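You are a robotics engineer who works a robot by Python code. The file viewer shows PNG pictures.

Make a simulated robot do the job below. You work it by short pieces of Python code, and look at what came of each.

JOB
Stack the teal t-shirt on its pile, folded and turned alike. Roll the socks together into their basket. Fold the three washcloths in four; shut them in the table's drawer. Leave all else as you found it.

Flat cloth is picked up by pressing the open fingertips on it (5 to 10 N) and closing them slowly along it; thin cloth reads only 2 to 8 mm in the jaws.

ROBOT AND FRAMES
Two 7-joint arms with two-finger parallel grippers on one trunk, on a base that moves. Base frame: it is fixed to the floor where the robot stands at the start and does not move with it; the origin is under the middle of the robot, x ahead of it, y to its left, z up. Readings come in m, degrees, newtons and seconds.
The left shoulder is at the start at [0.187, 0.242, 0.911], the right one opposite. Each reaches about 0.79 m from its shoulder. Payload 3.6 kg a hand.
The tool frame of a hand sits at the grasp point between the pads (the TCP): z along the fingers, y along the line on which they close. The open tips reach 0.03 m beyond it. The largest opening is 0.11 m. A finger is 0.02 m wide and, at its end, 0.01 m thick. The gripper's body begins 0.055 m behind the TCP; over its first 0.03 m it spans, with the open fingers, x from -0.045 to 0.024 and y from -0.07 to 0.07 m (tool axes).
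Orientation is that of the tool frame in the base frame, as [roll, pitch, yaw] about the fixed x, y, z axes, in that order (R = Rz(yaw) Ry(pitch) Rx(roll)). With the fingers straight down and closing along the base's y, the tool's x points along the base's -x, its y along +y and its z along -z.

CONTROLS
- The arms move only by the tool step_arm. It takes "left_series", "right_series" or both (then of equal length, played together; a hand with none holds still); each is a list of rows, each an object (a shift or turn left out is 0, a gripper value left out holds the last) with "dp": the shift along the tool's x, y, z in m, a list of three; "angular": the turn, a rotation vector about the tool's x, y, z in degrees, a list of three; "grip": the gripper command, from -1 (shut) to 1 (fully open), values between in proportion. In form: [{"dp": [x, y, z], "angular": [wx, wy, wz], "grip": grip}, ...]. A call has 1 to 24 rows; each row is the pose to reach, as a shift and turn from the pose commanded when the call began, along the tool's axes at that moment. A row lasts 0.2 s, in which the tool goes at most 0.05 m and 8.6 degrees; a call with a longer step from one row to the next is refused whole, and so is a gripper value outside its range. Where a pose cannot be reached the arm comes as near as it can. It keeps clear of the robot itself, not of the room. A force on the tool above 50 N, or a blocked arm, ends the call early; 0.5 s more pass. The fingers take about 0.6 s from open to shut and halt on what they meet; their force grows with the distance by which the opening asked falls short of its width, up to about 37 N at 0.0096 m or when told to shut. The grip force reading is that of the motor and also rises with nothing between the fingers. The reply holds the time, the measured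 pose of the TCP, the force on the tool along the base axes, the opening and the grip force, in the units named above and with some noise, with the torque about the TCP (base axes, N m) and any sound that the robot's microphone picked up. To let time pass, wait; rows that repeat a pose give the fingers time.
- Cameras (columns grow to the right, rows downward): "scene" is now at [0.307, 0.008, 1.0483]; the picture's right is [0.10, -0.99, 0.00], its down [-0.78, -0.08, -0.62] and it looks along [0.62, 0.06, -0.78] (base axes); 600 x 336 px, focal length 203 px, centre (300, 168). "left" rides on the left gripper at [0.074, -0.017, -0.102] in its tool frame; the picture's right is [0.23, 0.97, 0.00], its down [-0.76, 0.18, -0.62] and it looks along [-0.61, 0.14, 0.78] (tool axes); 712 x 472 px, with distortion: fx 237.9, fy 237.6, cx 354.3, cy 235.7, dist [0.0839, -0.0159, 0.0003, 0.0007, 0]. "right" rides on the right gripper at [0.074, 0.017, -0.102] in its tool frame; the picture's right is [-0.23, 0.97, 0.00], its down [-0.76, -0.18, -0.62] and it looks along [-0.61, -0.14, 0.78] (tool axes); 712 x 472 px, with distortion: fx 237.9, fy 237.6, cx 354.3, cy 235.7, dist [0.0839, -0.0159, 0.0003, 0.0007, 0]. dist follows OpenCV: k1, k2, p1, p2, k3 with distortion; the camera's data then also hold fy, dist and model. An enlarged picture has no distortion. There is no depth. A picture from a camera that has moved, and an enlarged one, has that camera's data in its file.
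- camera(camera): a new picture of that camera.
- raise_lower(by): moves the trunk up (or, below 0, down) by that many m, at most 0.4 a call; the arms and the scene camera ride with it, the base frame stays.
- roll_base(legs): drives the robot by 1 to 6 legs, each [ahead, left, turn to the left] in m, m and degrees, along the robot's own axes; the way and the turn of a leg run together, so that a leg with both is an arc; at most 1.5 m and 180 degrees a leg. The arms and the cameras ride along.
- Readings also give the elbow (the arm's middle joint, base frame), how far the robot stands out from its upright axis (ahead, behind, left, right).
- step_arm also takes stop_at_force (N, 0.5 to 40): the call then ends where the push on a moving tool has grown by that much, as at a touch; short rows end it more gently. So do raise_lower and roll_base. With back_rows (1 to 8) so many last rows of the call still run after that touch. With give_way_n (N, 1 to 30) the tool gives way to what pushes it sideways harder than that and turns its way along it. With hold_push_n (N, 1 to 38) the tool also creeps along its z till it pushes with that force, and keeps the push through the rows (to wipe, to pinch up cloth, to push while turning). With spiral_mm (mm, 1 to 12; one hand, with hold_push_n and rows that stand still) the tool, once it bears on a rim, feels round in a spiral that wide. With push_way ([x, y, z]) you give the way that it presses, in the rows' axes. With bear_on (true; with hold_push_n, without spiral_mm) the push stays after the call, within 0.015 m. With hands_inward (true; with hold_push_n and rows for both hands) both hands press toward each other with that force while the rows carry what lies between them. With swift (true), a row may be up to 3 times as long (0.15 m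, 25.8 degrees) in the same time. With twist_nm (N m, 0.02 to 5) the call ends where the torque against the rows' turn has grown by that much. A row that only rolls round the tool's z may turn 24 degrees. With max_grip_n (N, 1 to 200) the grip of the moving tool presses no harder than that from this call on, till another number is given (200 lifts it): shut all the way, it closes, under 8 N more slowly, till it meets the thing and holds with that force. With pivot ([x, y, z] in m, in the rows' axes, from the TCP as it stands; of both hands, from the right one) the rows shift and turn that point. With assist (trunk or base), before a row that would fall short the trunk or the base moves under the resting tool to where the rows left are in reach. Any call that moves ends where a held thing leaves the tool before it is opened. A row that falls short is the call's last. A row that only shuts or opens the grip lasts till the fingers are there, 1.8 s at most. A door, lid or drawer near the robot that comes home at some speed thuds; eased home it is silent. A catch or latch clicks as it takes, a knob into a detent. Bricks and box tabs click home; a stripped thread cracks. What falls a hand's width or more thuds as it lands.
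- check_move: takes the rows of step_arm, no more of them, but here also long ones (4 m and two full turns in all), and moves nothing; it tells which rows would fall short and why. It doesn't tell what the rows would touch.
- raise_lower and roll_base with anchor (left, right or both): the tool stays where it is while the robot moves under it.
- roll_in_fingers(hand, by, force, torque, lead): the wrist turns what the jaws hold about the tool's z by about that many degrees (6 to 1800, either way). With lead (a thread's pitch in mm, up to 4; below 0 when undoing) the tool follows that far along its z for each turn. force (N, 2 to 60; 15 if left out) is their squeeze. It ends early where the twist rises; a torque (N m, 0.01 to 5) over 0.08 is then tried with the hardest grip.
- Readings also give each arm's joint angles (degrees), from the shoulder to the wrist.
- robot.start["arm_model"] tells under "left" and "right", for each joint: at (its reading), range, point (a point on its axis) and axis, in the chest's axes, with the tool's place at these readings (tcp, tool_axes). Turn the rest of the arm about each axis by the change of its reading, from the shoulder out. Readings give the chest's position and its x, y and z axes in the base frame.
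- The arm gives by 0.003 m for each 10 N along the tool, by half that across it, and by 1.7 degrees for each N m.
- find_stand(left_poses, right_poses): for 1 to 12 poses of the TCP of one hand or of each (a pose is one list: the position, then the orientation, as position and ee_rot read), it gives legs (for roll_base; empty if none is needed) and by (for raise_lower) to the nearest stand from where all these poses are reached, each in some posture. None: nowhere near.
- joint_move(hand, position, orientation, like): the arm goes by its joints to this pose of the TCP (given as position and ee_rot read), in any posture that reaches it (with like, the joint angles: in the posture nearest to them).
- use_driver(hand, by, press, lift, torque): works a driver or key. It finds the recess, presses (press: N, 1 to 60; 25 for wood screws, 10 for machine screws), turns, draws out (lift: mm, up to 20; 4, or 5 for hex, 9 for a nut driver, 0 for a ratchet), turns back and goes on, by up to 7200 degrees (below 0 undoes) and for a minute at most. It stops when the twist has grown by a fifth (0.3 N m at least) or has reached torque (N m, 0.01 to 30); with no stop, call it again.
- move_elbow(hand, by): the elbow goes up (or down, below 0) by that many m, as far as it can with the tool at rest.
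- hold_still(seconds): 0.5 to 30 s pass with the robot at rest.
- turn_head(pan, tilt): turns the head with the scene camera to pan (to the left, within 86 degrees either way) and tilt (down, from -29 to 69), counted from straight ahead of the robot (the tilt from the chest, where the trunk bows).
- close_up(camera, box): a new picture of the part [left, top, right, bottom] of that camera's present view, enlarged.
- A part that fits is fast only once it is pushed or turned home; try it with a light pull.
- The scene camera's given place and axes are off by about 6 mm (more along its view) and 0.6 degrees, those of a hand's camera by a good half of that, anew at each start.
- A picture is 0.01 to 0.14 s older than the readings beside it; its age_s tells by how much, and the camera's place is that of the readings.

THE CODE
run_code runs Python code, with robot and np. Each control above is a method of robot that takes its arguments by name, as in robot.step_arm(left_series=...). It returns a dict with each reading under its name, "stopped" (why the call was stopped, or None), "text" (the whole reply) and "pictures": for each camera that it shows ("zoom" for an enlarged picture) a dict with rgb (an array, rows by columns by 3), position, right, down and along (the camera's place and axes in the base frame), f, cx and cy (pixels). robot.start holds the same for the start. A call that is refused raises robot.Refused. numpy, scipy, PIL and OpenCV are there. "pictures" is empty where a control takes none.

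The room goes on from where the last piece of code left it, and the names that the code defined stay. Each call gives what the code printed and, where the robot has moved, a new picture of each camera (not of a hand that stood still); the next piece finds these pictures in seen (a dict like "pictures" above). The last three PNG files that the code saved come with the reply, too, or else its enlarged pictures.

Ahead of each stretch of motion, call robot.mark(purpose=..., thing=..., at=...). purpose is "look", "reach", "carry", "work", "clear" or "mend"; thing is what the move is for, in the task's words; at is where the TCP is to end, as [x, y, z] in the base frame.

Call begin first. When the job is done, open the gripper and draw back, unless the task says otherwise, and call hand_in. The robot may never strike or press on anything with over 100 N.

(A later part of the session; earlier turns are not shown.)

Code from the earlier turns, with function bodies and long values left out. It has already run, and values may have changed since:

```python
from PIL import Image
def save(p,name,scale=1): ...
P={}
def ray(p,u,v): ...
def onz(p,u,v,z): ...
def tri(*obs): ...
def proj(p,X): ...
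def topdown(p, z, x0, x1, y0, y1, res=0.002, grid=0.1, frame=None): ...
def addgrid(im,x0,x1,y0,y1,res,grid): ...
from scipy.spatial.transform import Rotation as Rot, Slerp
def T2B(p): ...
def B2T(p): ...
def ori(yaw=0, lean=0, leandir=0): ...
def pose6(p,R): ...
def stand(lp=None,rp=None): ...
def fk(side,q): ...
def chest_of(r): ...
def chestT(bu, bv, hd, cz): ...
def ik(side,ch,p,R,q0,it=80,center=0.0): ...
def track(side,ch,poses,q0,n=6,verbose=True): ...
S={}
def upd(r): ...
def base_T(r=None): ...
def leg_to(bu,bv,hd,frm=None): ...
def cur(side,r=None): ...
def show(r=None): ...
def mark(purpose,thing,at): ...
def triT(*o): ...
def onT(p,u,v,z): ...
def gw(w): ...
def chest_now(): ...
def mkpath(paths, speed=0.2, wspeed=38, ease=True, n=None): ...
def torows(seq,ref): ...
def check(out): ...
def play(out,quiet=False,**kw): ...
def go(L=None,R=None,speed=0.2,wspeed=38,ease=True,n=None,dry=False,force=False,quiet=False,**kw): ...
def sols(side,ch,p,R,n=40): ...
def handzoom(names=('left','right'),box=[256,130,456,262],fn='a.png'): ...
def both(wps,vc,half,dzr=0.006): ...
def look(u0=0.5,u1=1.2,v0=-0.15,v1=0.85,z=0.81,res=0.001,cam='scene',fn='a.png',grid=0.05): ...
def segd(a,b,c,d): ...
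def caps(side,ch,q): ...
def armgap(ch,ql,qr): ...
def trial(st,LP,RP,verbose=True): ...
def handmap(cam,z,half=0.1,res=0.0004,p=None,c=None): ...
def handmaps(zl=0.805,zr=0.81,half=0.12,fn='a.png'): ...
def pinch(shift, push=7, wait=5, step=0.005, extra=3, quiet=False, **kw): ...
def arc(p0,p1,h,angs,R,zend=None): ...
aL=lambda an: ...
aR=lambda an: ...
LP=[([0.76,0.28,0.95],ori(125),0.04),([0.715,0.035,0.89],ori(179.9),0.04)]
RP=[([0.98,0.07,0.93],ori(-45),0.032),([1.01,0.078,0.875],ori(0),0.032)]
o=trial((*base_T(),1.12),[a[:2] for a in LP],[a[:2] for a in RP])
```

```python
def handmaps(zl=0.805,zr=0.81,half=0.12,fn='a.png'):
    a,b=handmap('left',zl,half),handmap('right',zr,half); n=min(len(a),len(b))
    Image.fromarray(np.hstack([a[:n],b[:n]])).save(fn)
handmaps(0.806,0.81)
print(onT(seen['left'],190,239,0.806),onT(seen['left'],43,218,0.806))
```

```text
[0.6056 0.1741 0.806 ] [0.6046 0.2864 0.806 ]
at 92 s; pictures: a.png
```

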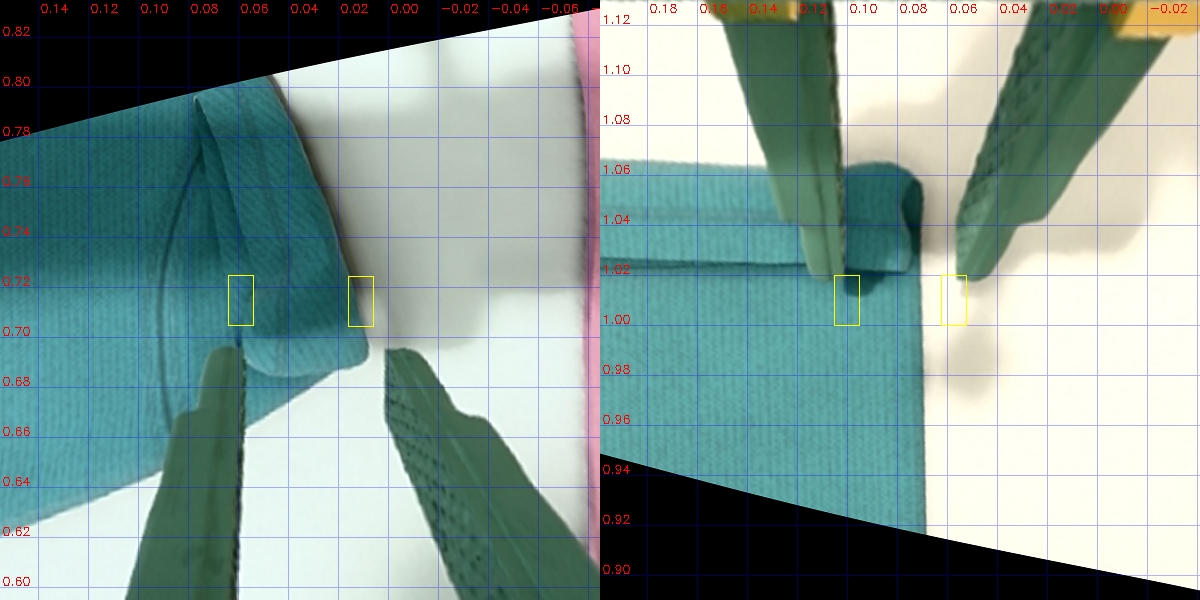

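```python
mark('reach','teal t-shirt',[0.708,0.039,0.838])
go(L=[([0.708,0.039,0.842],ori(179.9),0.04)],R=[([1.005,0.090,0.845],ori(0))],speed=0.07,quiet=True)
mark('work','teal t-shirt',[0.708,0.211,0.845])
pinch({'left':[0,0.018,0],'right':[0,0.014,0]})
handzoom()
zl=cur('left')[0][2];zr=cur('right')[0][2]
aL=lambda an:arc([0.708,0.057,zl+0.001],[0.707,0.211,zl+0.010],0.066,an,ori(179.9))
aR=lambda an:arc([1.005,0.104,zr+0.001],[1.007,0.191,zr+0.008],0.038,an,ori(0))
if min(S['r']['left_width'],S['r']['right_width'])>0.0012:
    go(L=aL([30,60,90]),R=aR([30,60,90]),speed=0.08)
```

```text
t 97.1 stopped: None base [ 0.371  0.064 22.2  ] chest z 1.1207
  left [0.7077 0.0566 0.8346] z [ 0.01 -0.   -1.  ] x [1.   0.   0.01] F [ 0.5 -2.1  6.4] w 0.0053 gf 6.1 q [89, -12, -97, 97, -138, 106, 55]
  right [1.0046 0.1031 0.8389] z [ 0.  0. -1.] x [-1.  0. -0.] F [-0.5 -2.6  7.1] w 0.0049 gf 6.8 q [103, 28, -109, 73, -108, 86, -140]
  >> left joints allow a turn about the tool's z of: [240.0, -130.0]
  >> right joints allow a turn about the tool's z of: [330.0, -30.0]
t 100.2 stopped: None base [ 0.371  0.064 22.2  ] chest z 1.1208
  left [0.7081 0.1345 0.9038] z [-0.01  0.01 -1.  ] x [ 1.    0.   -0.01] F [ 0.2 -0.1  0.1] w 0.0049 gf 4.2 q [98, 2, -90, 110, -130, 111, 51]
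  right [1.0066 0.1485 0.8778] z [-0.01 -0.   -1.  ] x [-1.   -0.    0.01] F [-0.4 -0.5 -0.2] w 0.0049 gf 6.6 q [107, 21, -108, 65, -106, 92, -143]
  >> left joints allow a turn about the tool's z of: [230.0, -140.0]
  >> right joints allow a turn about the tool's z of: [330.0, -30.0]
at 100 s; pictures: scene, right, left, a.png
```

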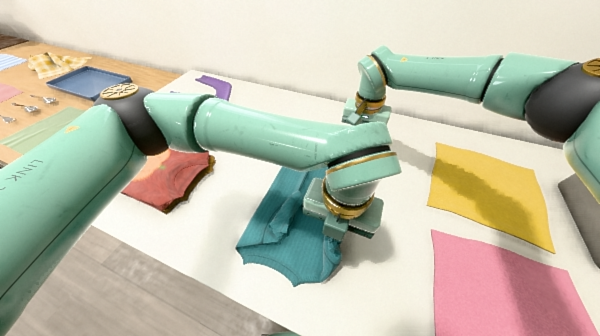

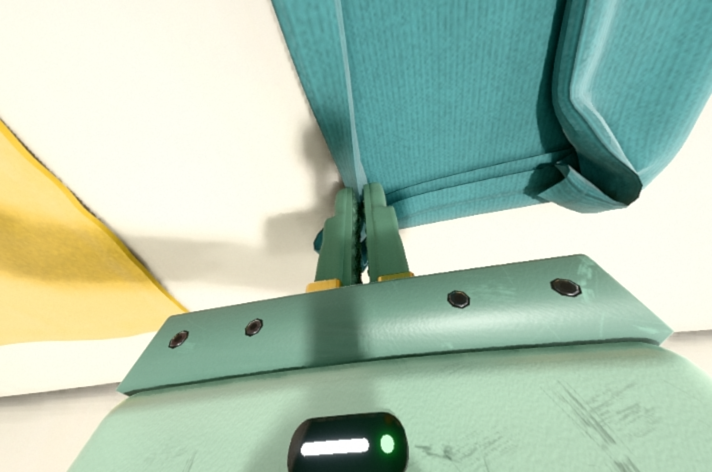

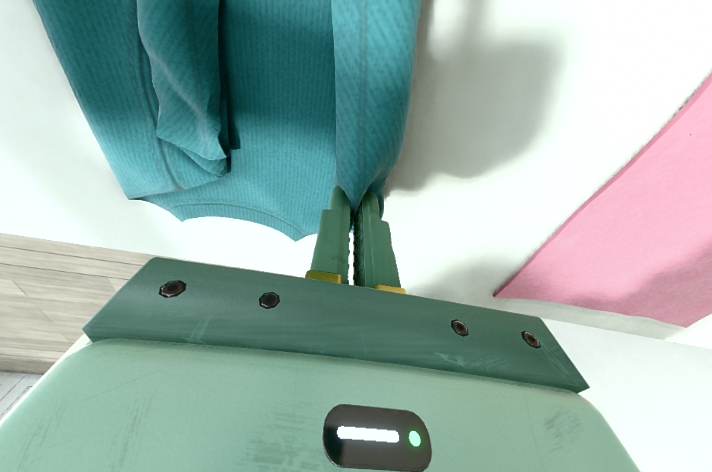

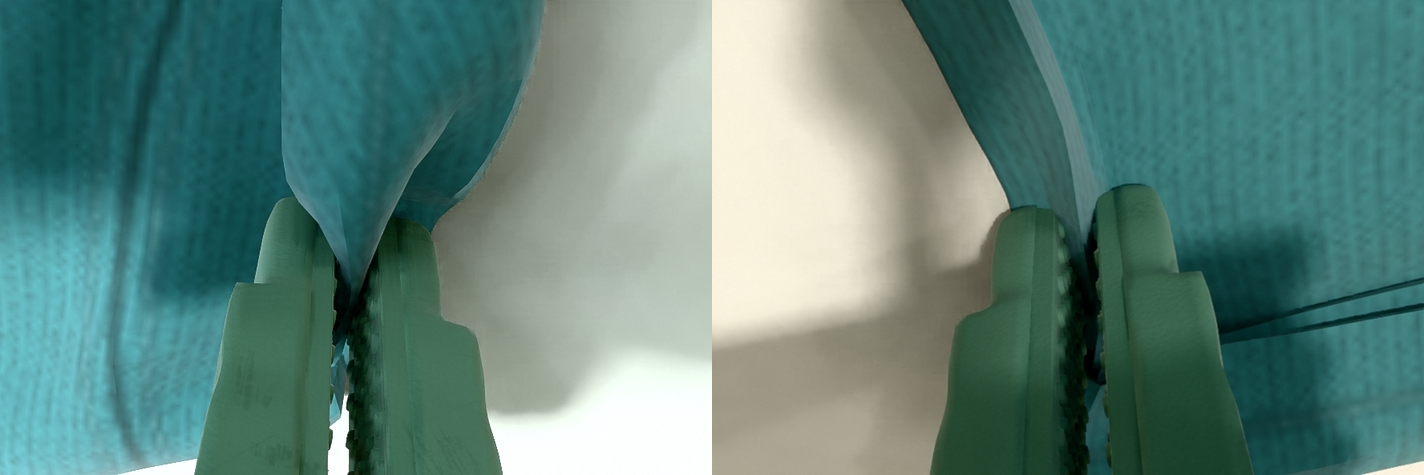

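```python
go(L=aL([120,150,180]),R=aR([120,150,180]),speed=0.08)
handmaps(0.806,0.811,half=0.13)
```

```text
t 103.1 stopped: None base [ 0.371  0.064 22.2  ] chest z 1.12
  left [0.7071 0.2115 0.8447] z [ 0. -0. -1.] x [ 1.   -0.01  0.  ] F [ 0.3 -0.1  0.2] w 0.0049 gf 4.6 q [92, 16, -96, 117, -136, 105, 46]
  right [1.0066 0.191  0.8474] z [ 0.01 -0.01 -1.  ] x [-1.   -0.   -0.01] F [-0.6 -0.2  0.9] w 0.0049 gf 6.9 q [102, 12, -108, 53, -106, 90, -144]
  >> left joints allow a turn about the tool's z of: [230.0, -140.0]
  >> right joints allow a turn about the tool's z of: [330.0, -30.0]
at 104 s; pictures: scene, right, left, a.png
```

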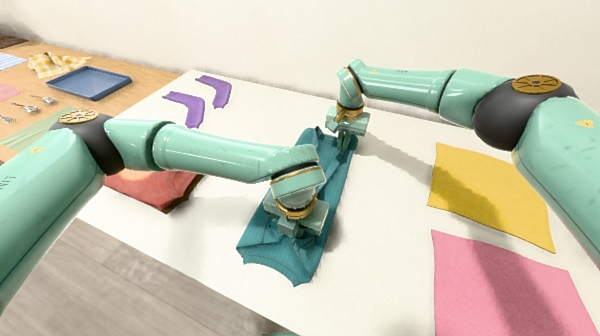

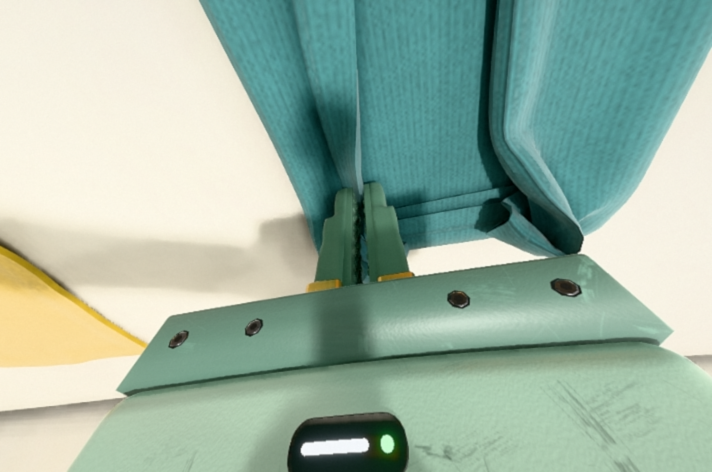

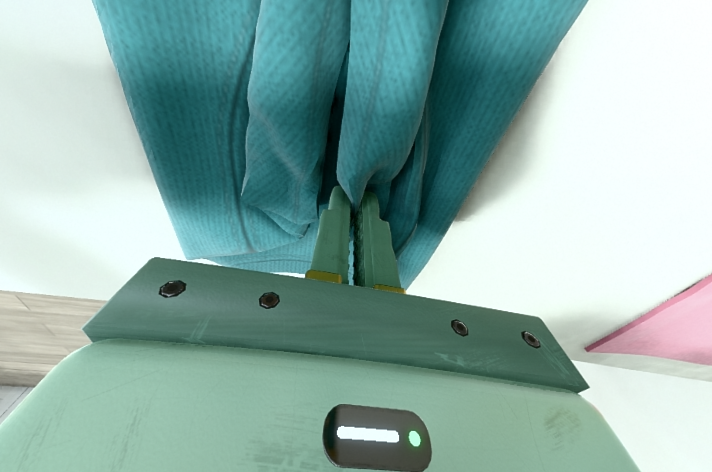

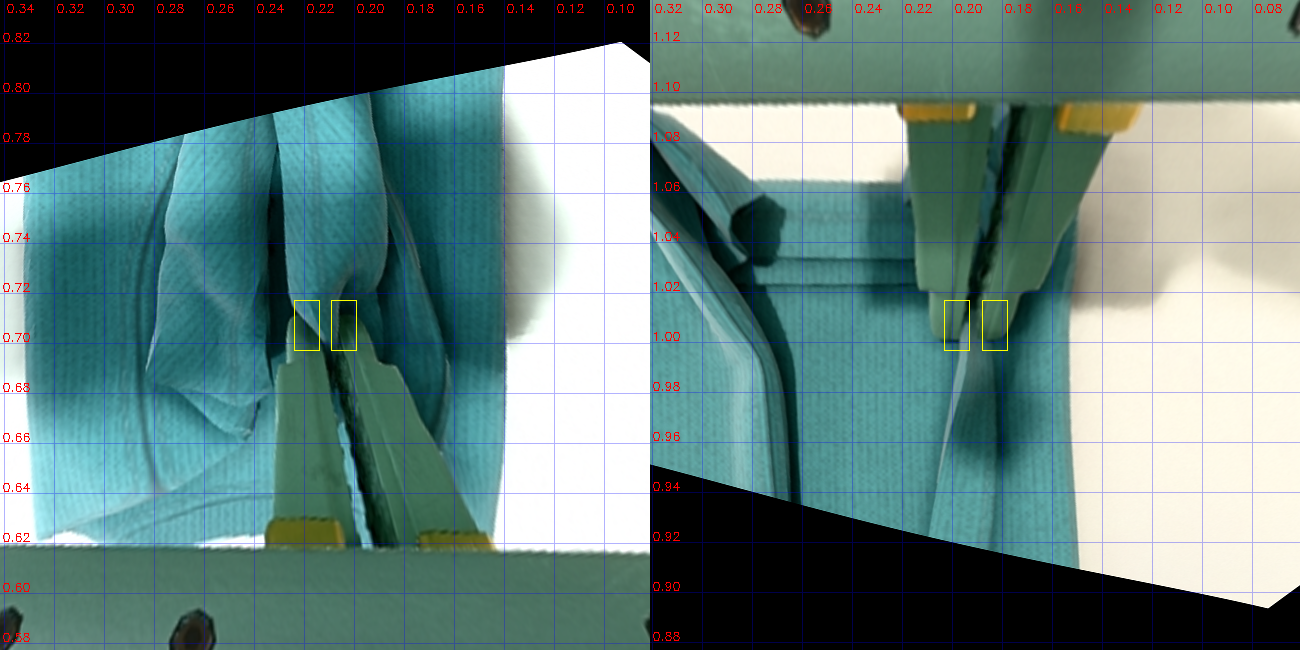

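```python
mark('clear','teal t-shirt',[0.78,0.35,0.95])
go(L=[([0.707,0.2115,0.848],None,0.024),([0.707,0.2115,0.88],),([0.80,0.40,0.95],ori(215),0.04)],
   R=[([1.0066,0.191,0.851],None,0.022),([1.0066,0.191,0.88],),([0.99,0.17,0.95],ori(-35),0.04)],speed=0.15,quiet=True)
mark('reach','teal t-shirt',[1.02,0.31,0.89])
upd(robot.roll_base(legs=[leg_to(0.365,0.235,0)])); show()
P['s6']=look(0.5,1.15,-0.1,0.6,res=0.0008)
```

```text
t 108.0 stopped: None base [ 0.362  0.231 -0.4  ] chest z 1.1198
  left [0.892  0.3803 0.949 ] z [ 0.  0. -1.] x [0.98 0.22 0.  ] F [ 0.1 -0.2 -0.2] w 0.0389 gf 0.1 q [104, 35, -88, 98, -125, 113, 39]
  right [0.9802 0.0953 0.9492] z [ 0. -0. -1.] x [-0.54  0.84 -0.  ] F [-0.3  0.1  0. ] w 0.0389 gf 0.2 q [114, 19, -106, 67, -106, 100, -108]
at 108 s; pictures: scene, right, left, a.png
```

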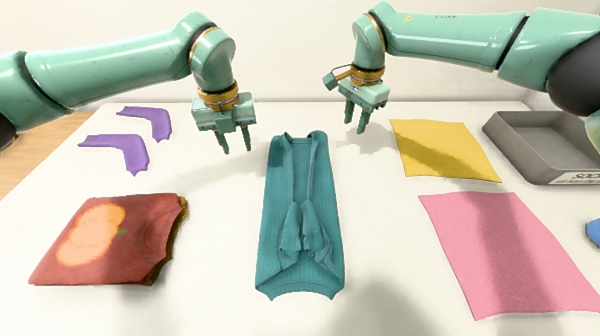

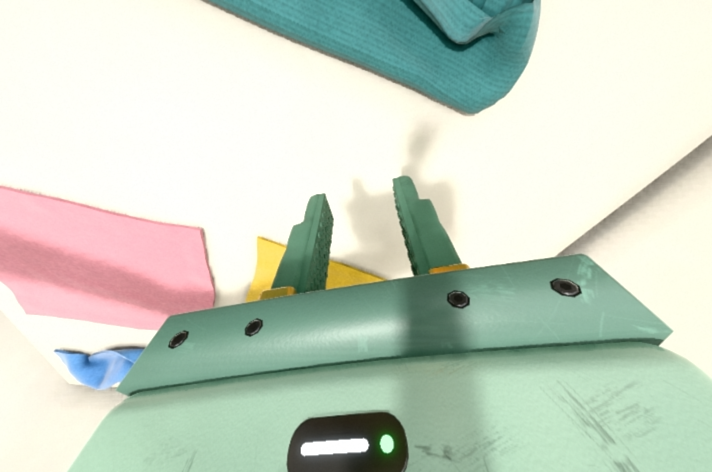

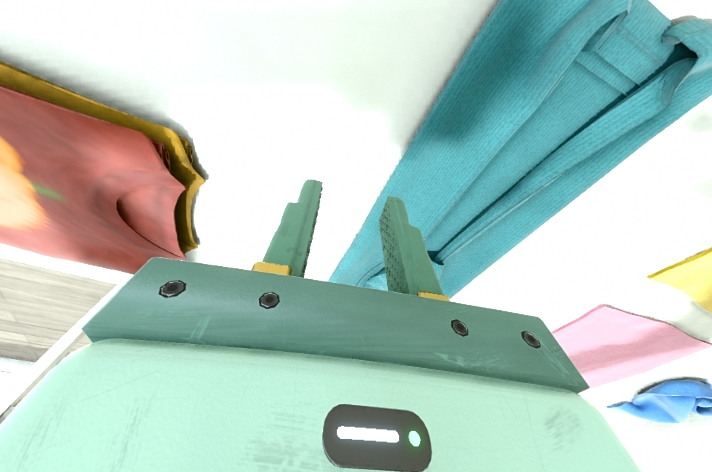

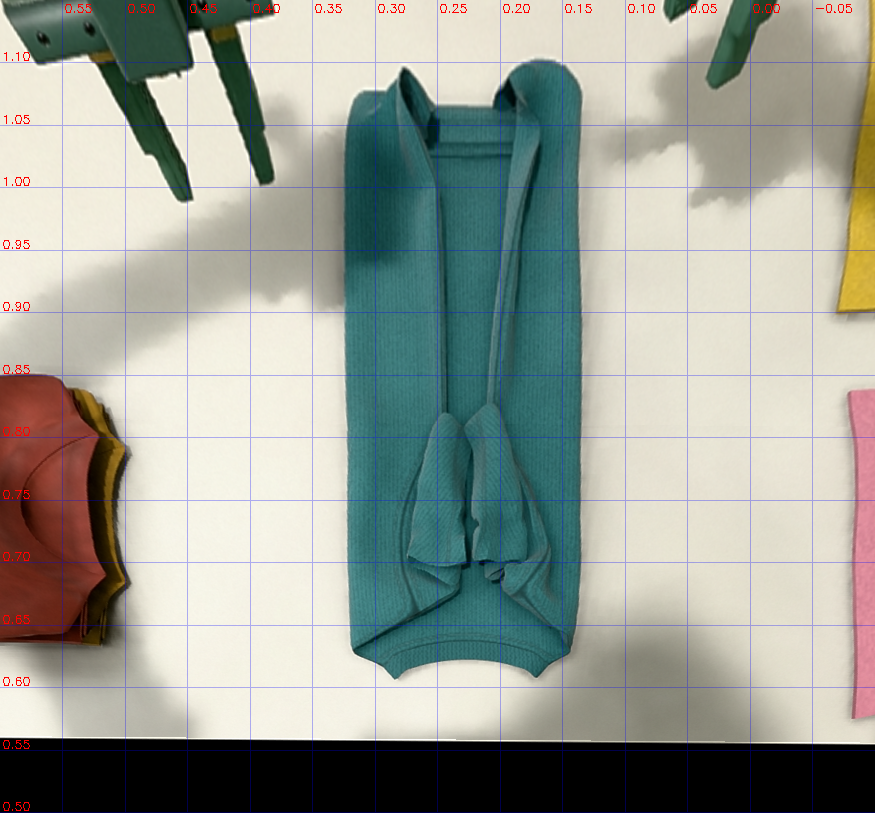

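```python
oL=ori(270,9,-90); oR=ori(-90,9,90)
upd(robot.roll_base(legs=[leg_to(0.41,0.235,0)]))
LP=[([0.99,0.36,0.93],ori(235,4,-90),0.05),([1.045,0.312,0.885],oL,0.05)]
RP=[([1.02,0.13,0.93],ori(-75,4,90),0.05),([1.045,0.160,0.888],oR,0.05)]
o=trial((*base_T(),1.12),[a[:2] for a in LP],[a[:2] for a in RP])
go(L=LP,R=RP)
handmaps(0.812,0.816)
```

```text
(np.float64(0.0), np.float64(0.0), np.float64(0.071)) [ 110.   27. -101.   83. -109.   96.   81.] [ 110.   19. -102.   70. -106.   96.  -85.]
   (np.float64(0.0), np.float64(0.0), np.float64(0.035)) [ 102.   14.  -99.   59. -106.   91.  107.] [ 103.   13. -100.   58. -105.   90.  -73.]
t 112.7 stopped: None base [ 0.415  0.235 -0.2  ] chest z 1.12
  left [1.0446 0.3124 0.8845] z [ 0.   -0.15 -0.99] x [ 0.    0.99 -0.15] F [ 0.1 -0.3 -0.2] w 0.049 gf 0.0 q [91, 13, -76, 57, -133, 106, 99]
  right [1.0448 0.1603 0.8885] z [ 0.    0.16 -0.99] x [-0.    0.99  0.16] F [-0.4 -0.   0.1] w 0.049 gf 0.1 q [102, 12, -99, 57, -105, 91, -74]
  >> left joints allow a turn about the tool's z of: [270.0, -80.0]
  >> right joints allow a turn about the tool's z of: [250.0, -90.0]
at 113 s; pictures: scene, right, left, a.png
```

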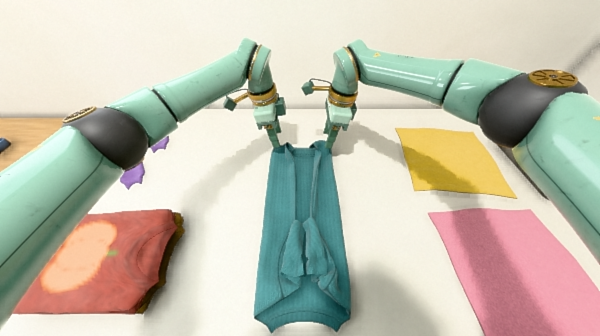

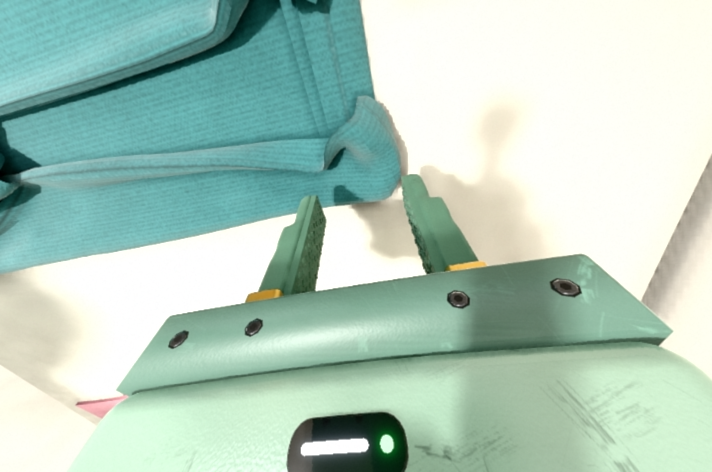

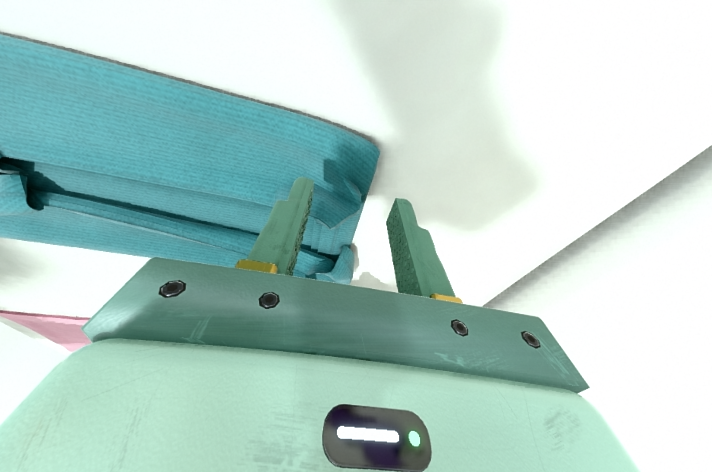

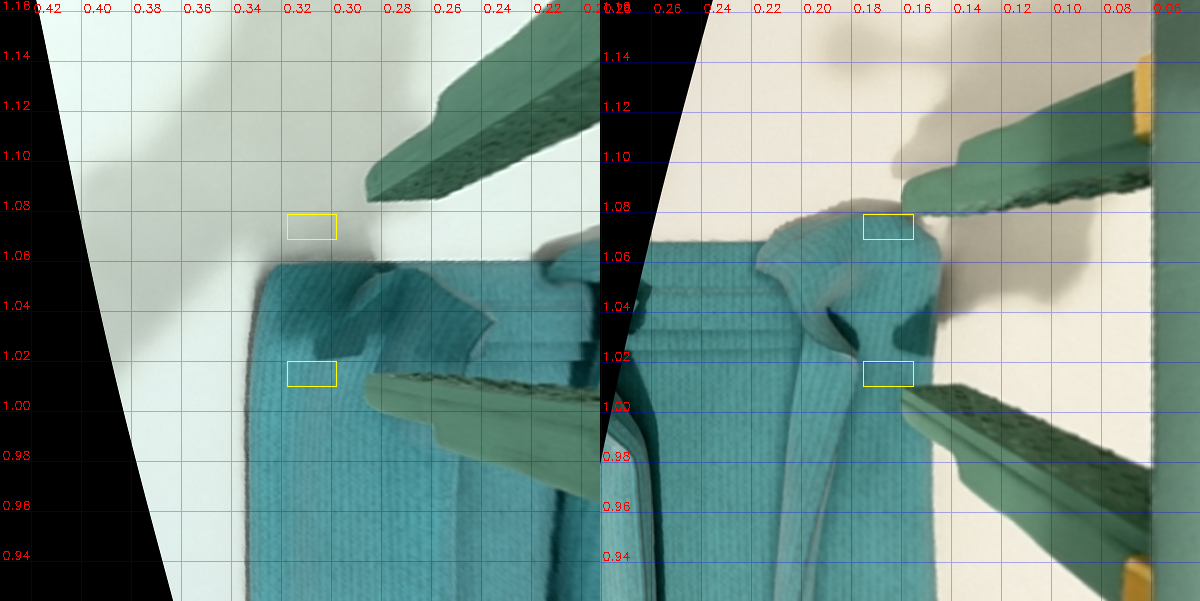

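```python
mark('reach','teal t-shirt',[1.042,0.318,0.838])
go(L=[([1.042,0.318,0.843],oL)],R=[([1.05,0.161,0.847],oR)],speed=0.07,quiet=True)
mark('work','teal t-shirt',[1.022,0.318,0.835])
pinch({'left':[-0.02,0,0],'right':[-0.02,0,0]})
handzoom()
```

```text
t 117.6 stopped: None base [ 0.415  0.235 -0.2  ] chest z 1.12
  left [1.0229 0.3153 0.8344] z [ 0.   -0.17 -0.99] x [ 0.    0.99 -0.17] F [ 2.1 -1.8  7.2] w 0.0087 gf 21.0 q [84, 16, -75, 64, -135, 101, 104]
  right [1.0305 0.1623 0.8419] z [ 0.01  0.16 -0.99] x [-0.    0.99  0.16] F [1.7 0.2 7.2] w 0.0078 gf 21.5 q [98, 14, -100, 61, -107, 85, -69]
  >> left joints allow a turn about the tool's z of: [280.0, -80.0]
  >> right joints allow a turn about the tool's z of: [250.0, -100.0]
at 118 s; pictures: scene, right, left, a.png
```

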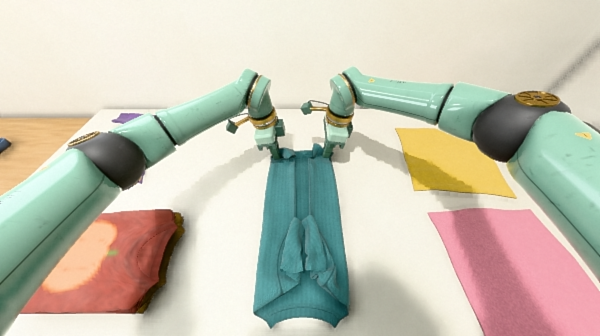

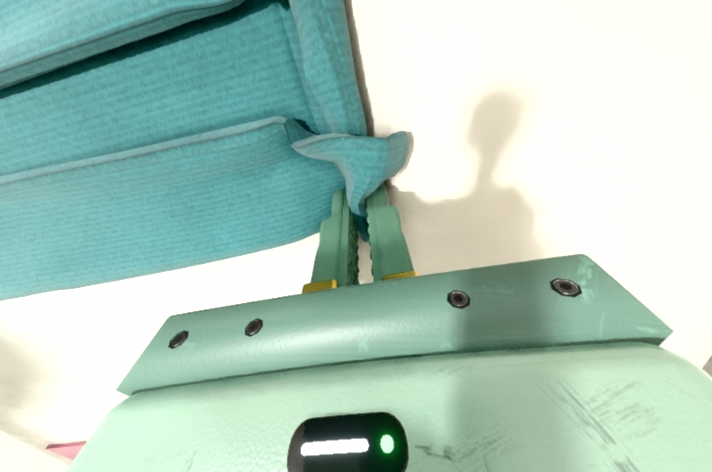

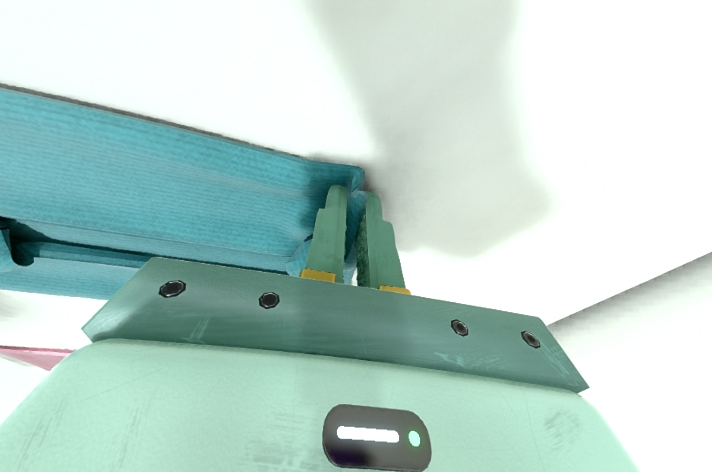

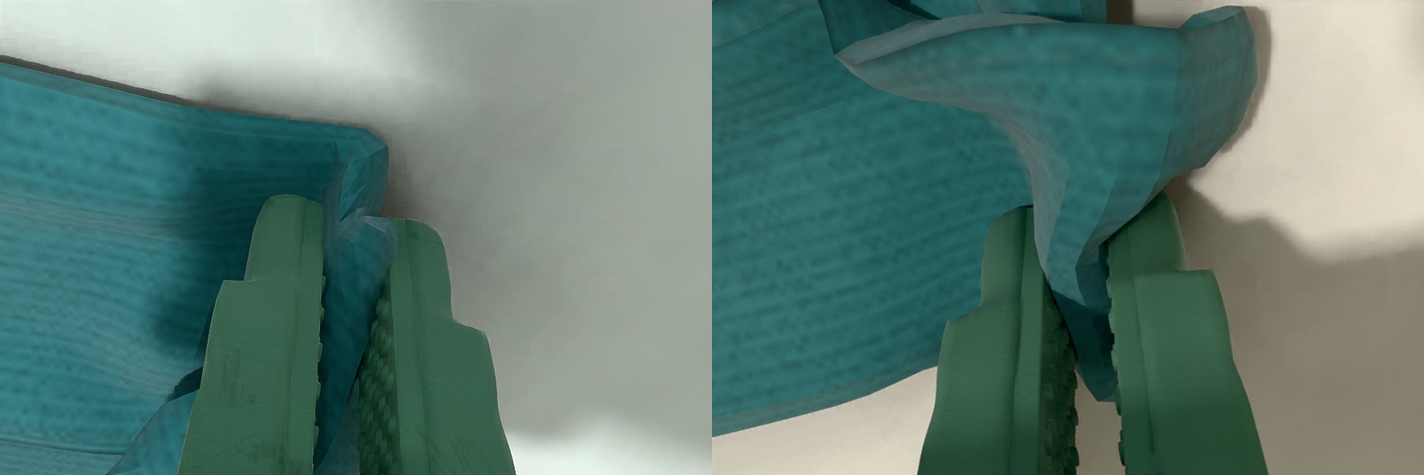

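```python
def leaned(R,lean,leandir):
    ax=np.array([np.sin(np.radians(leandir)),-np.cos(np.radians(leandir)),0]); return Rot.from_rotvec(ax*np.radians(lean))*R
mark('work','teal t-shirt',[0.665,0.315,0.85])
go(L=[([1.012,0.317,0.885],oL),([0.95,0.317,0.96],leaned(oL,8,0))],R=[([1.019,0.162,0.891],oR),([0.955,0.162,0.966],leaned(oR,8,0))],speed=0.1)
upd(robot.roll_base(legs=[leg_to(0.255,0.235,0)])); show()
```

```text
t 120.0 stopped: None base [ 0.415  0.235 -0.2  ] chest z 1.1197
  left [0.9497 0.3164 0.9561] z [ 0.14 -0.16 -0.98] x [ 0.02  0.99 -0.15] F [ 0.3 -0.8 -0.3] w 0.0087 gf 21.4 q [93, 28, -73, 98, -137, 113, 121]
  right [0.9553 0.1621 0.9633] z [ 0.13  0.16 -0.98] x [-0.02  0.99  0.15] F [-0.2  0.4 -0.1] w 0.0075 gf 19.6 q [112, 27, -97, 96, -112, 90, -49]
  >> left joints allow a turn about the tool's z of: [300.0, -70.0]
  >> right joints allow a turn about the tool's z of: [250.0, -120.0]
t 121.7 stopped: None base [0.249 0.233 0.3  ] chest z 1.1202
  left [0.7882 0.3195 0.9568] z [ 0.14 -0.15 -0.98] x [ 0.01  0.99 -0.15] F [ 0.1 -0.9 -0.4] w 0.0087 gf 21.3 q [93, 28, -73, 98, -137, 113, 121]
  right [0.7939 0.1651 0.964 ] z [ 0.13  0.16 -0.98] x [-0.03  0.99  0.15] F [-0.6  0.5  0. ] w 0.0075 gf 19.8 q [112, 27, -97, 96, -112, 90, -49]
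at 122 s; pictures: scene, right, left
```

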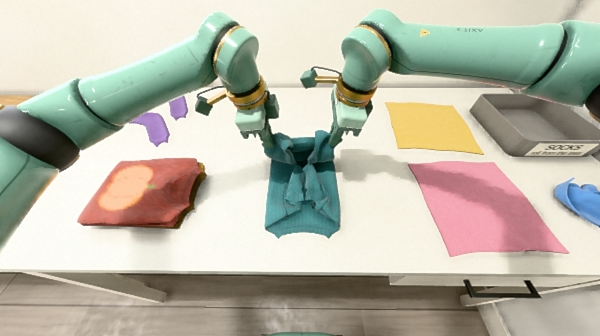

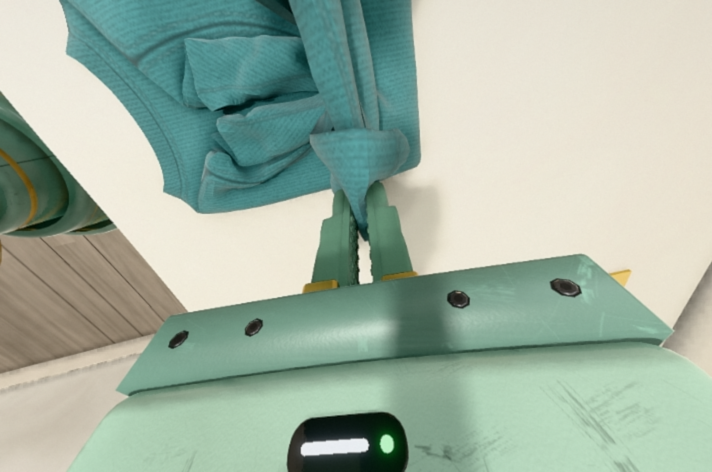

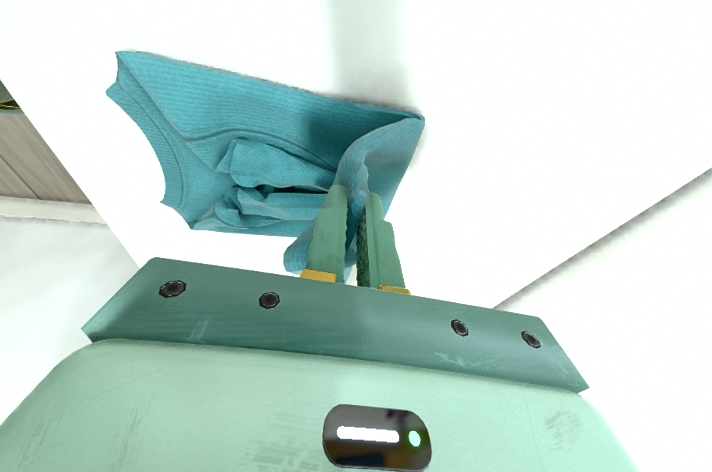

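```python
go(L=[([0.73,0.317,0.925],leaned(oL,18,0)),([0.685,0.316,0.885],leaned(oL,27,0)),([0.668,0.316,0.853],leaned(oL,30,0))],
   R=[([0.733,0.160,0.931],leaned(oR,18,0)),([0.686,0.159,0.891],leaned(oR,27,0)),([0.668,0.159,0.859],leaned(oR,30,0))],speed=0.1)
P['s7']=look(0.52,1.0,0.0,0.5,res=0.0006,z=0.815)
```

```text
rows 10 check: left hand would fall short: row 10 (row 10: joint 5, 7 at its end (1 is at the shoulder); short by 0.009 m and 1.0 degrees; another posture of the arm reaches the last pose; with assist the robot looks for a place from which the rows are in reach)
Traceback (most recent call last):
  File "code44", line 2, in <module>
    go(L=[([0.73,0.317,0.925],leaned(oL,18,0)),([0.685,0.316,0.885],leaned(oL,27,0)),([0.668,0.316,0.853],leaned(oL,30,0))],
    ~~^^^^^^^^^^^^^^^^^^^^^^^^^^^^^^^^^^^^^^^^^^^^^^^^^^^^^^^^^^^^^^^^^^^^^^^^^^^^^^^^^^^^^^^^^^^^^^^^^^^^^^^^^^^^^^^^^^^^^^
  File "code15", line 56, in go
    if not ok and not force: raise RuntimeError('not in reach')
                             ^^^^^^^^^^^^^^^^^^^^^^^^^^^^^^^^^^
RuntimeError: not in reach
at 122 s; pictures: scene
```

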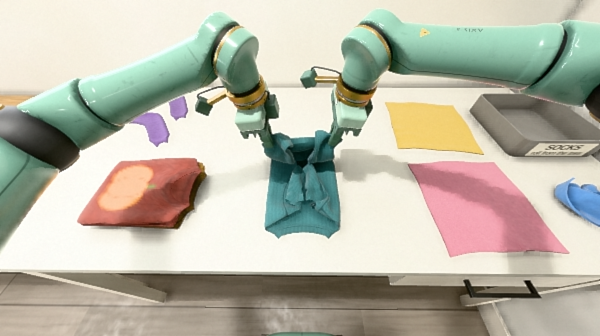

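```python
go(L=[([0.73,0.317,0.925],leaned(oL,14,0)),([0.688,0.316,0.885],leaned(oL,18,0)),([0.672,0.316,0.854],leaned(oL,20,0))],
   R=[([0.733,0.160,0.931],leaned(oR,14,0)),([0.689,0.159,0.891],leaned(oR,18,0)),([0.672,0.159,0.860],leaned(oR,20,0))],speed=0.1)
P['s7']=look(0.52,1.0,0.0,0.5,res=0.0006,z=0.815)
```

```text
t 124.9 stopped: None base [0.249 0.233 0.3  ] chest z 1.1208
  left [0.6725 0.3154 0.8538] z [ 0.33 -0.16 -0.93] x [ 0.05  0.99 -0.15] F [ 0.5 -0.9  0. ] w 0.0083 gf 20.4 q [79, 35, -84, 130, -164, 106, 147]
  right [0.6728 0.1593 0.8597] z [ 0.34  0.16 -0.93] x [-0.06  0.99  0.15] F [-0.2  0.2  0.9] w 0.0073 gf 19.8 q [102, 33, -107, 131, -149, 85, -11]
  >> left joints allow a turn about the tool's z of: [360.0, -20.0]
  >> right joints allow a turn about the tool's z of: [200.0, -210.0]
at 125 s; pictures: scene, right, left, a.png
```

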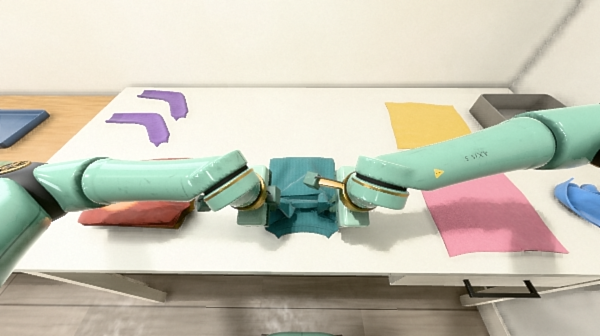

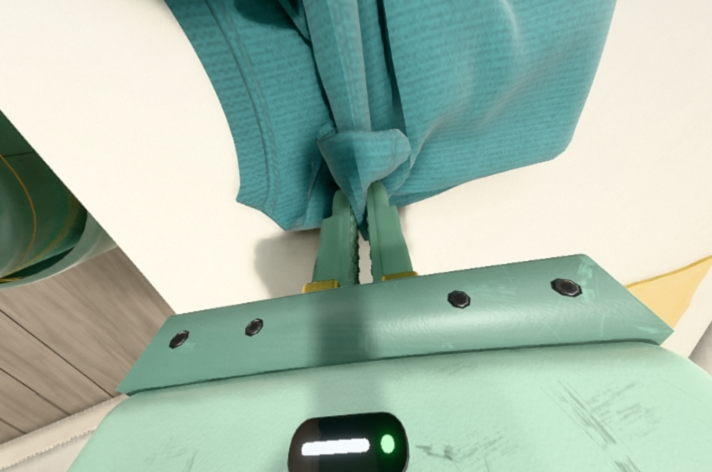

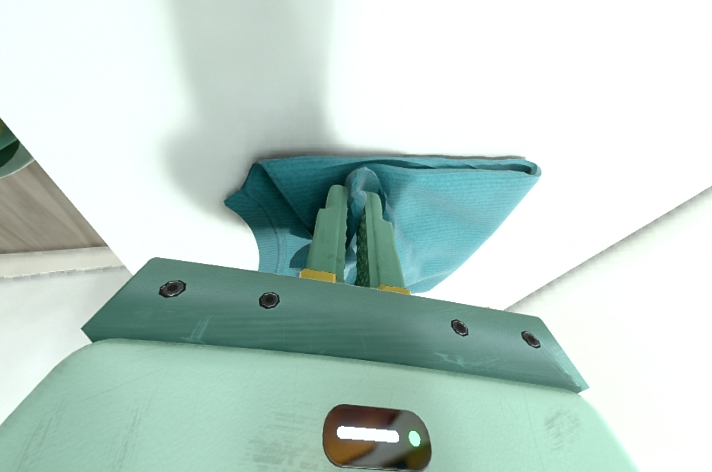

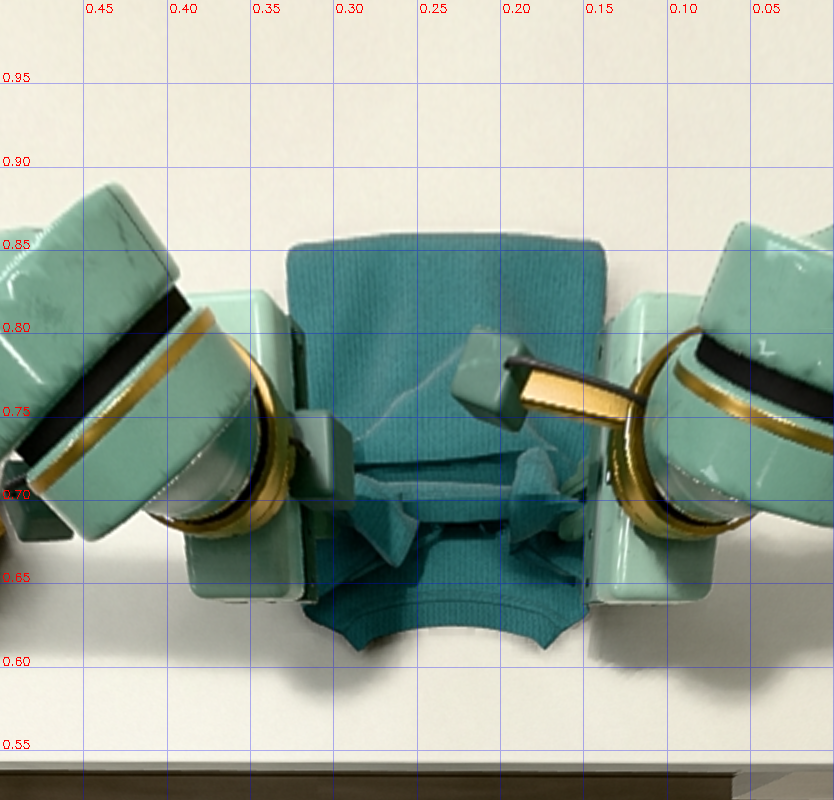

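```python
mark('clear','teal t-shirt',[0.75,0.33,0.93])
go(L=[([0.668,0.3155,0.859],leaned(oL,16,0),0.04),([0.64,0.3155,0.864],leaned(oL,10,0)),([0.635,0.32,0.89],leaned(oL,6,0)),([0.75,0.35,0.935],oL)],
   R=[([0.668,0.159,0.865],leaned(oR,16,0),0.04),([0.64,0.159,0.870],leaned(oR,10,0)),([0.635,0.155,0.895],leaned(oR,6,0)),([0.75,0.10,0.94],oR)],speed=0.1)
P['s8']=look(0.52,1.0,0.0,0.85,res=0.0007,z=0.815)
```

```text
t 127.7 stopped: None base [0.249 0.233 0.3  ] chest z 1.1207
  left [0.7498 0.3508 0.9348] z [ 0.   -0.16 -0.99] x [ 0.    0.99 -0.16] F [ 0.1 -0.2 -0.3] w 0.0405 gf 0.0 q [90, 34, -73, 104, -132, 114, 120]
  right [0.7492 0.0991 0.9407] z [-0.    0.16 -0.99] x [0.   0.99 0.16] F [-0.5  0.2  0.1] w 0.0403 gf 0.0 q [110, 40, -98, 106, -109, 92, -52]
  >> left joints allow a turn about the tool's z of: [300.0, -70.0]
  >> right joints allow a turn about the tool's z of: [250.0, -120.0]
at 128 s; pictures: scene, right, left, a.png
```

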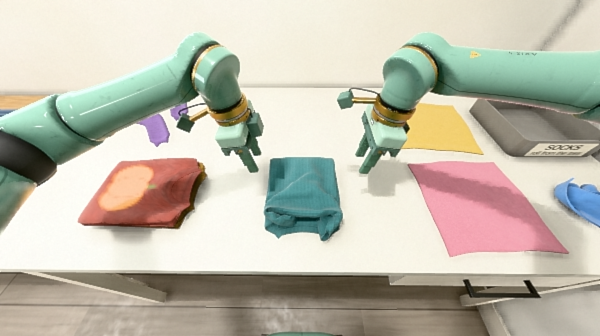

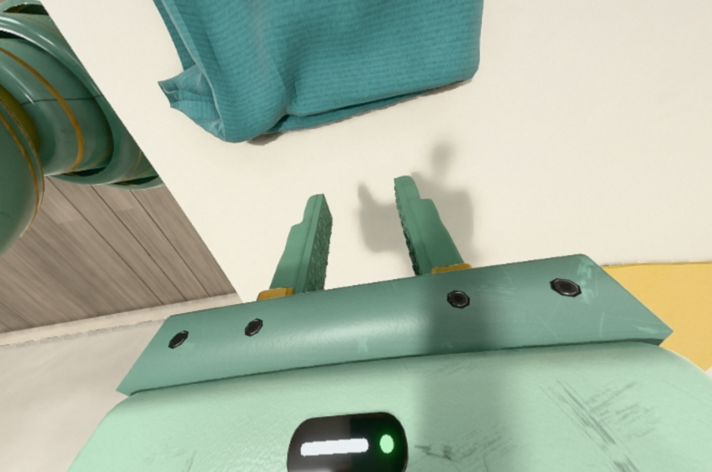

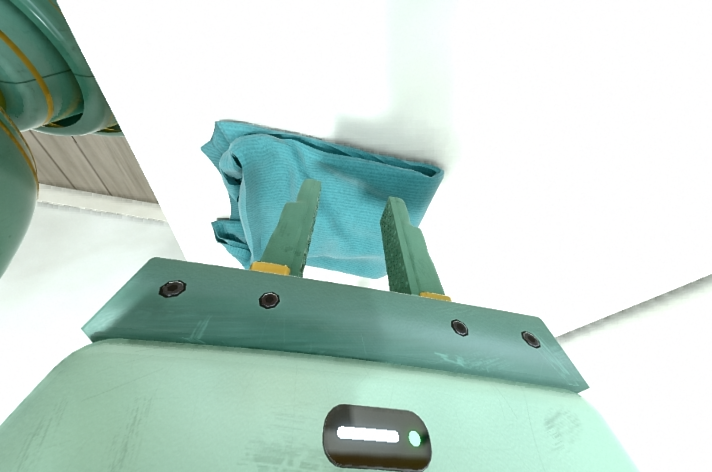

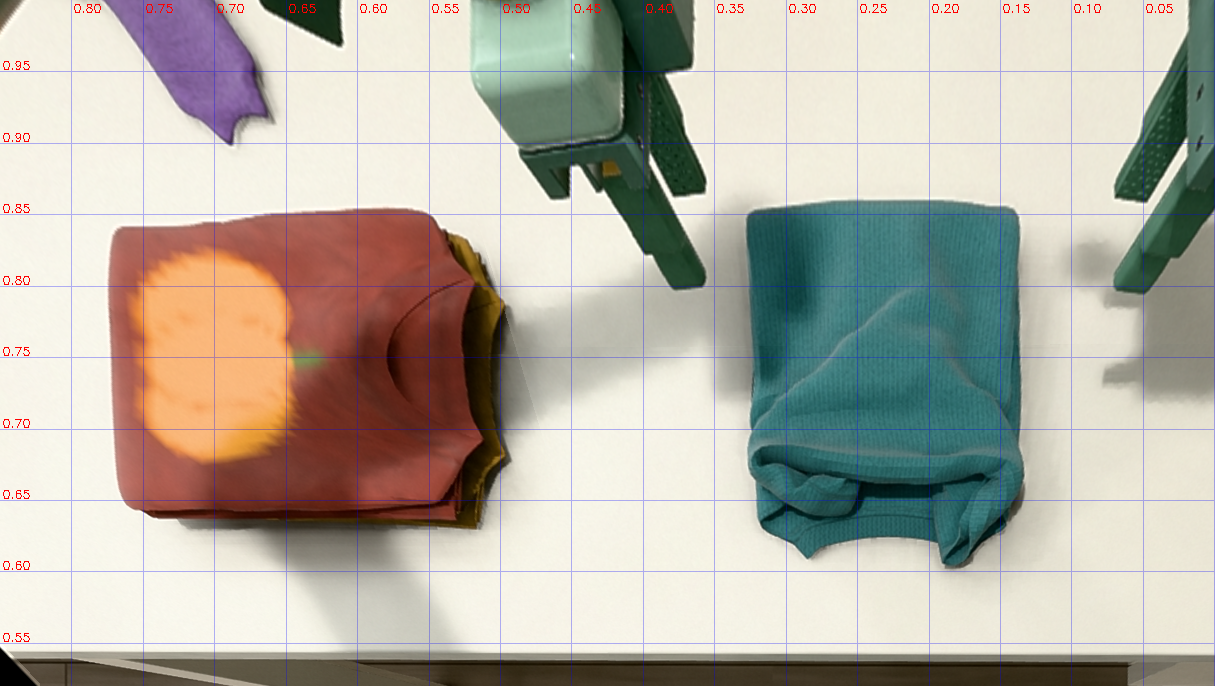

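```python
print('cam',B2T(P['s8']['position']))
print('farL',triT((P['s8'],118,162),(P['s3'],136,212),(P['s4'],98,187)))
print('nearL',triT((P['s8'],77,220),(P['s3'],86,275),(P['l3'],537,117),(P['s4'],44,264)))
print('base front',onT(P['s8'],300,333,0.3),onT(P['s8'],300,333,0.5),'leg',onT(P['s8'],163,301,0),onT(P['s8'],466,305,0))
Rm=Rot.from_euler('z',-90,degrees=True)
oL2=Rm*oL; oR2=Rm*oR
for st in [(0.27,0.62,-30,1.12),(0.30,0.68,-30,1.12),(0.25,0.66,-20,1.12)]:
    print(st); ch=chestT(*st)
    Rz=Rot.from_euler('z',st[2],degrees=True); c=np.array([st[0],st[1],0])
    trial(st,[(c+Rz.apply([0.5,0.08,1.14]),Rz*oL),([0.805,0.51,1.12],oL2),([0.805,0.61,1.0],leaned(oL2,10,-90)),([0.805,0.725,0.89],leaned(oL2,25,-90))],
             [(c+Rz.apply([0.5,-0.08,1.14]),Rz*oR),([0.65,0.51,1.12],oR2),([0.65,0.61,1.0],leaned(oR2,10,-90)),([0.65,0.725,0.89],leaned(oR2,25,-90))])
```

```text
cam [0.44041861 0.23563755 1.2634    ]
farL (array([0.8187, 0.7475, 0.8376]), [0.0032, 0.0027, 0.0015])
nearL (array([0.6348, 0.7302, 0.8444]), [0.0026, 0.0004, 0.0038, 0.0028])
base front [0.4537 0.2357 0.3   ] [0.4509 0.2357 0.5   ] leg [0.5838 0.9545 0.    ] [ 0.5754 -0.6245 -0.    ]
(0.27, 0.62, -30, 1.12)
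   (np.float64(0.0), np.float64(0.0), np.float64(0.042)) [131.  25. -92.  87. -98. 114. 117.] [132.  25. -93.  87. -96. 113. -63.]
   (np.float64(0.0), np.float64(0.0), np.float64(0.037)) [ 134.   32. -103.   82.  -98.  124.   37.] [136.  -1. -87.  93. -97. 105.  32.]
   (np.float64(0.0), np.float64(0.021), np.float64(0.045)) [ 115.   61.  -93.  110. -104.  106.   45.] [ 125.  -20.  -92.   89. -112.  104.   47.]
   (np.float64(0.0), np.float64(0.17), np.float64(0.101)) [ 81.  88. -79. 117. -95.  78.  28.] [  90.  -20.  -92.   93. -143.  118.   56.]
(0.3, 0.68, -30, 1.12)
   (np.float64(0.0), np.float64(0.0), np.float64(0.042)) [131.  25. -92.  87. -98. 114. 117.] [132.  25. -93.  87. -96. 113. -63.]
   (np.float64(0.0), np.float64(0.0), np.float64(0.037)) [ 132.   22. -101.   77.  -96.  121.   43.] [135.  12. -87. 104. -98. 106.  31.]
   (np.float64(0.0), np.float64(0.0), np.float64(0.037)) [ 115.   51.  -93.  110. -102.  101.   57.] [ 130.  -13.  -96.  101. -105.   98.   50.]
   (np.float64(0.0), np.float64(0.104), np.float64(0.068)) [  84.   81.  -81.  123. -101.   75.   44.] [  89.  -18.  -92.  101. -163.  132.   34.]
(0.25, 0.66, -20, 1.12)
   (np.float64(0.0), np.float64(0.0), np.float64(0.042)) [131.  25. -92.  87. -98. 114. 117.] [132.  25. -93.  87. -96. 113. -63.]
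   (np.float64(0.0), np.float64(0.0), np.float64(0.037)) [ 130.    4. -106.   49.  -97.  127.   20.] [ 135.   16.  -90.  102. -100.  108.   32.]
   (np.float64(0.0), np.float64(0.0), np.float64(0.037)) [115.  35. -96.  89. -99. 102.  41.] [ 129.   -8. -100.   97. -106.  100.   49.]
   (np.float64(0.0), np.float64(0.065), np.float64(0.051)) [ 91.  62. -86. 103. -98.  82.  31.] [  98.  -22.  -95.   85. -149.  126.   39.]
at 128 s; pictures: none, as the robot has not moved
```

```python
for st in [(0.25,0.74,-15,1.12),(0.27,0.78,-20,1.12),(0.25,0.72,-5,1.12)]:
    print(st); ch=chestT(*st)
    Rz=Rot.from_euler('z',st[2],degrees=True); c=np.array([st[0],st[1],0])
    trial(st,[(c+Rz.apply([0.5,0.08,1.14]),Rz*oL),([0.805,0.51,1.12],oL2),([0.805,0.61,1.0],leaned(oL2,10,-90)),([0.805,0.725,0.89],leaned(oL2,25,-90))],
             [(c+Rz.apply([0.5,-0.08,1.14]),Rz*oR),([0.65,0.51,1.12],oR2),([0.65,0.61,1.0],leaned(oR2,10,-90)),([0.65,0.725,0.89],leaned(oR2,25,-90))])
```

```text
(0.25, 0.74, -15, 1.12)
   (np.float64(0.0), np.float64(0.0), np.float64(0.042)) [131.  25. -92.  87. -98. 114. 117.] [132.  25. -93.  87. -96. 113. -63.]
   (np.float64(0.037), np.float64(0.0), np.float64(0.038)) [ 123.  -21.  -97.   12. -113.  136.    2.] [ 135.   35.  -92.  110. -104.  112.   24.]
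   (np.float64(0.0), np.float64(0.0), np.float64(0.037)) [114.  12. -97.  68. -97. 101.  37.] [ 128.   12. -102.  113. -110.  101.   50.]
   (np.float64(0.0), np.float64(0.0), np.float64(0.037)) [ 95.  41. -90.  93. -99.  79.  38.] [ 117.  -21. -112.   88. -118.  108.   53.]
(0.27, 0.78, -20, 1.12)
   (np.float64(0.0), np.float64(0.0), np.float64(0.042)) [131.  25. -92.  87. -98. 114. 117.] [132.  25. -93.  87. -96. 113. -63.]
   (np.float64(0.032), np.float64(0.0), np.float64(0.042)) [ 124.  -19.  -99.   16. -109.  135.    9.] [ 134.   36.  -92.  110. -104.  112.   18.]
   (np.float64(0.0), np.float64(0.0), np.float64(0.037)) [114.  15. -96.  73. -97.  99.  46.] [ 128.   14. -102.  115. -111.  100.   46.]
   (np.float64(0.0), np.float64(0.0), np.float64(0.037)) [  95.   44.  -90.  100. -101.   76.   49.] [ 119.  -19. -111.   95. -119.  106.   55.]
(0.25, 0.72, -5, 1.12)
   (np.float64(0.0), np.float64(0.0), np.float64(0.042)) [131.  25. -92.  87. -98. 114. 117.] [132.  25. -93.  87. -96. 113. -63.]
   (np.float64(0.065), np.float64(0.0), np.float64(0.023)) [127. -20. -99.  32. -96. 119.  19.] [ 136.   46.  -91.  119. -106.  118.   30.]
   (np.float64(0.0), np.float64(0.0), np.float64(0.037)) [114.  -4. -97.  52. -96. 105.  26.] [ 129.   21. -102.  121. -111.  104.   57.]
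   (np.float64(0.0), np.float64(0.0), np.float64(0.037)) [ 97.  26. -92.  81. -96.  82.  30.] [ 118.  -13. -113.   95. -115.  107.   62.]
at 128 s; pictures: none, as the robot has not moved
```

```python
mark('reach','teal t-shirt',[0.84,0.316,0.875])
go(L=[([0.84,0.316,0.875],oL,0.04)],R=[([0.84,0.160,0.88],oR,0.04)],speed=0.15)
handmaps(0.812,0.817)
```

```text
t 129.4 stopped: None base [0.249 0.233 0.3  ] chest z 1.1208
  left [0.8395 0.3155 0.8743] z [-0.   -0.15 -0.99] x [ 0.    0.99 -0.15] F [-0.1 -0.2  0.1] w 0.0405 gf 0.1 q [88, 20, -77, 74, -133, 106, 109]
  right [0.841  0.16   0.8792] z [ 0.    0.16 -0.99] x [0.   0.99 0.16] F [-0.5 -0.3 -0.1] w 0.0403 gf 0.1 q [102, 20, -99, 74, -108, 88, -62]
  >> left joints allow a turn about the tool's z of: [290.0, -80.0]
  >> right joints allow a turn about the tool's z of: [260.0, -110.0]
at 129 s; pictures: scene, right, left, a.png
```

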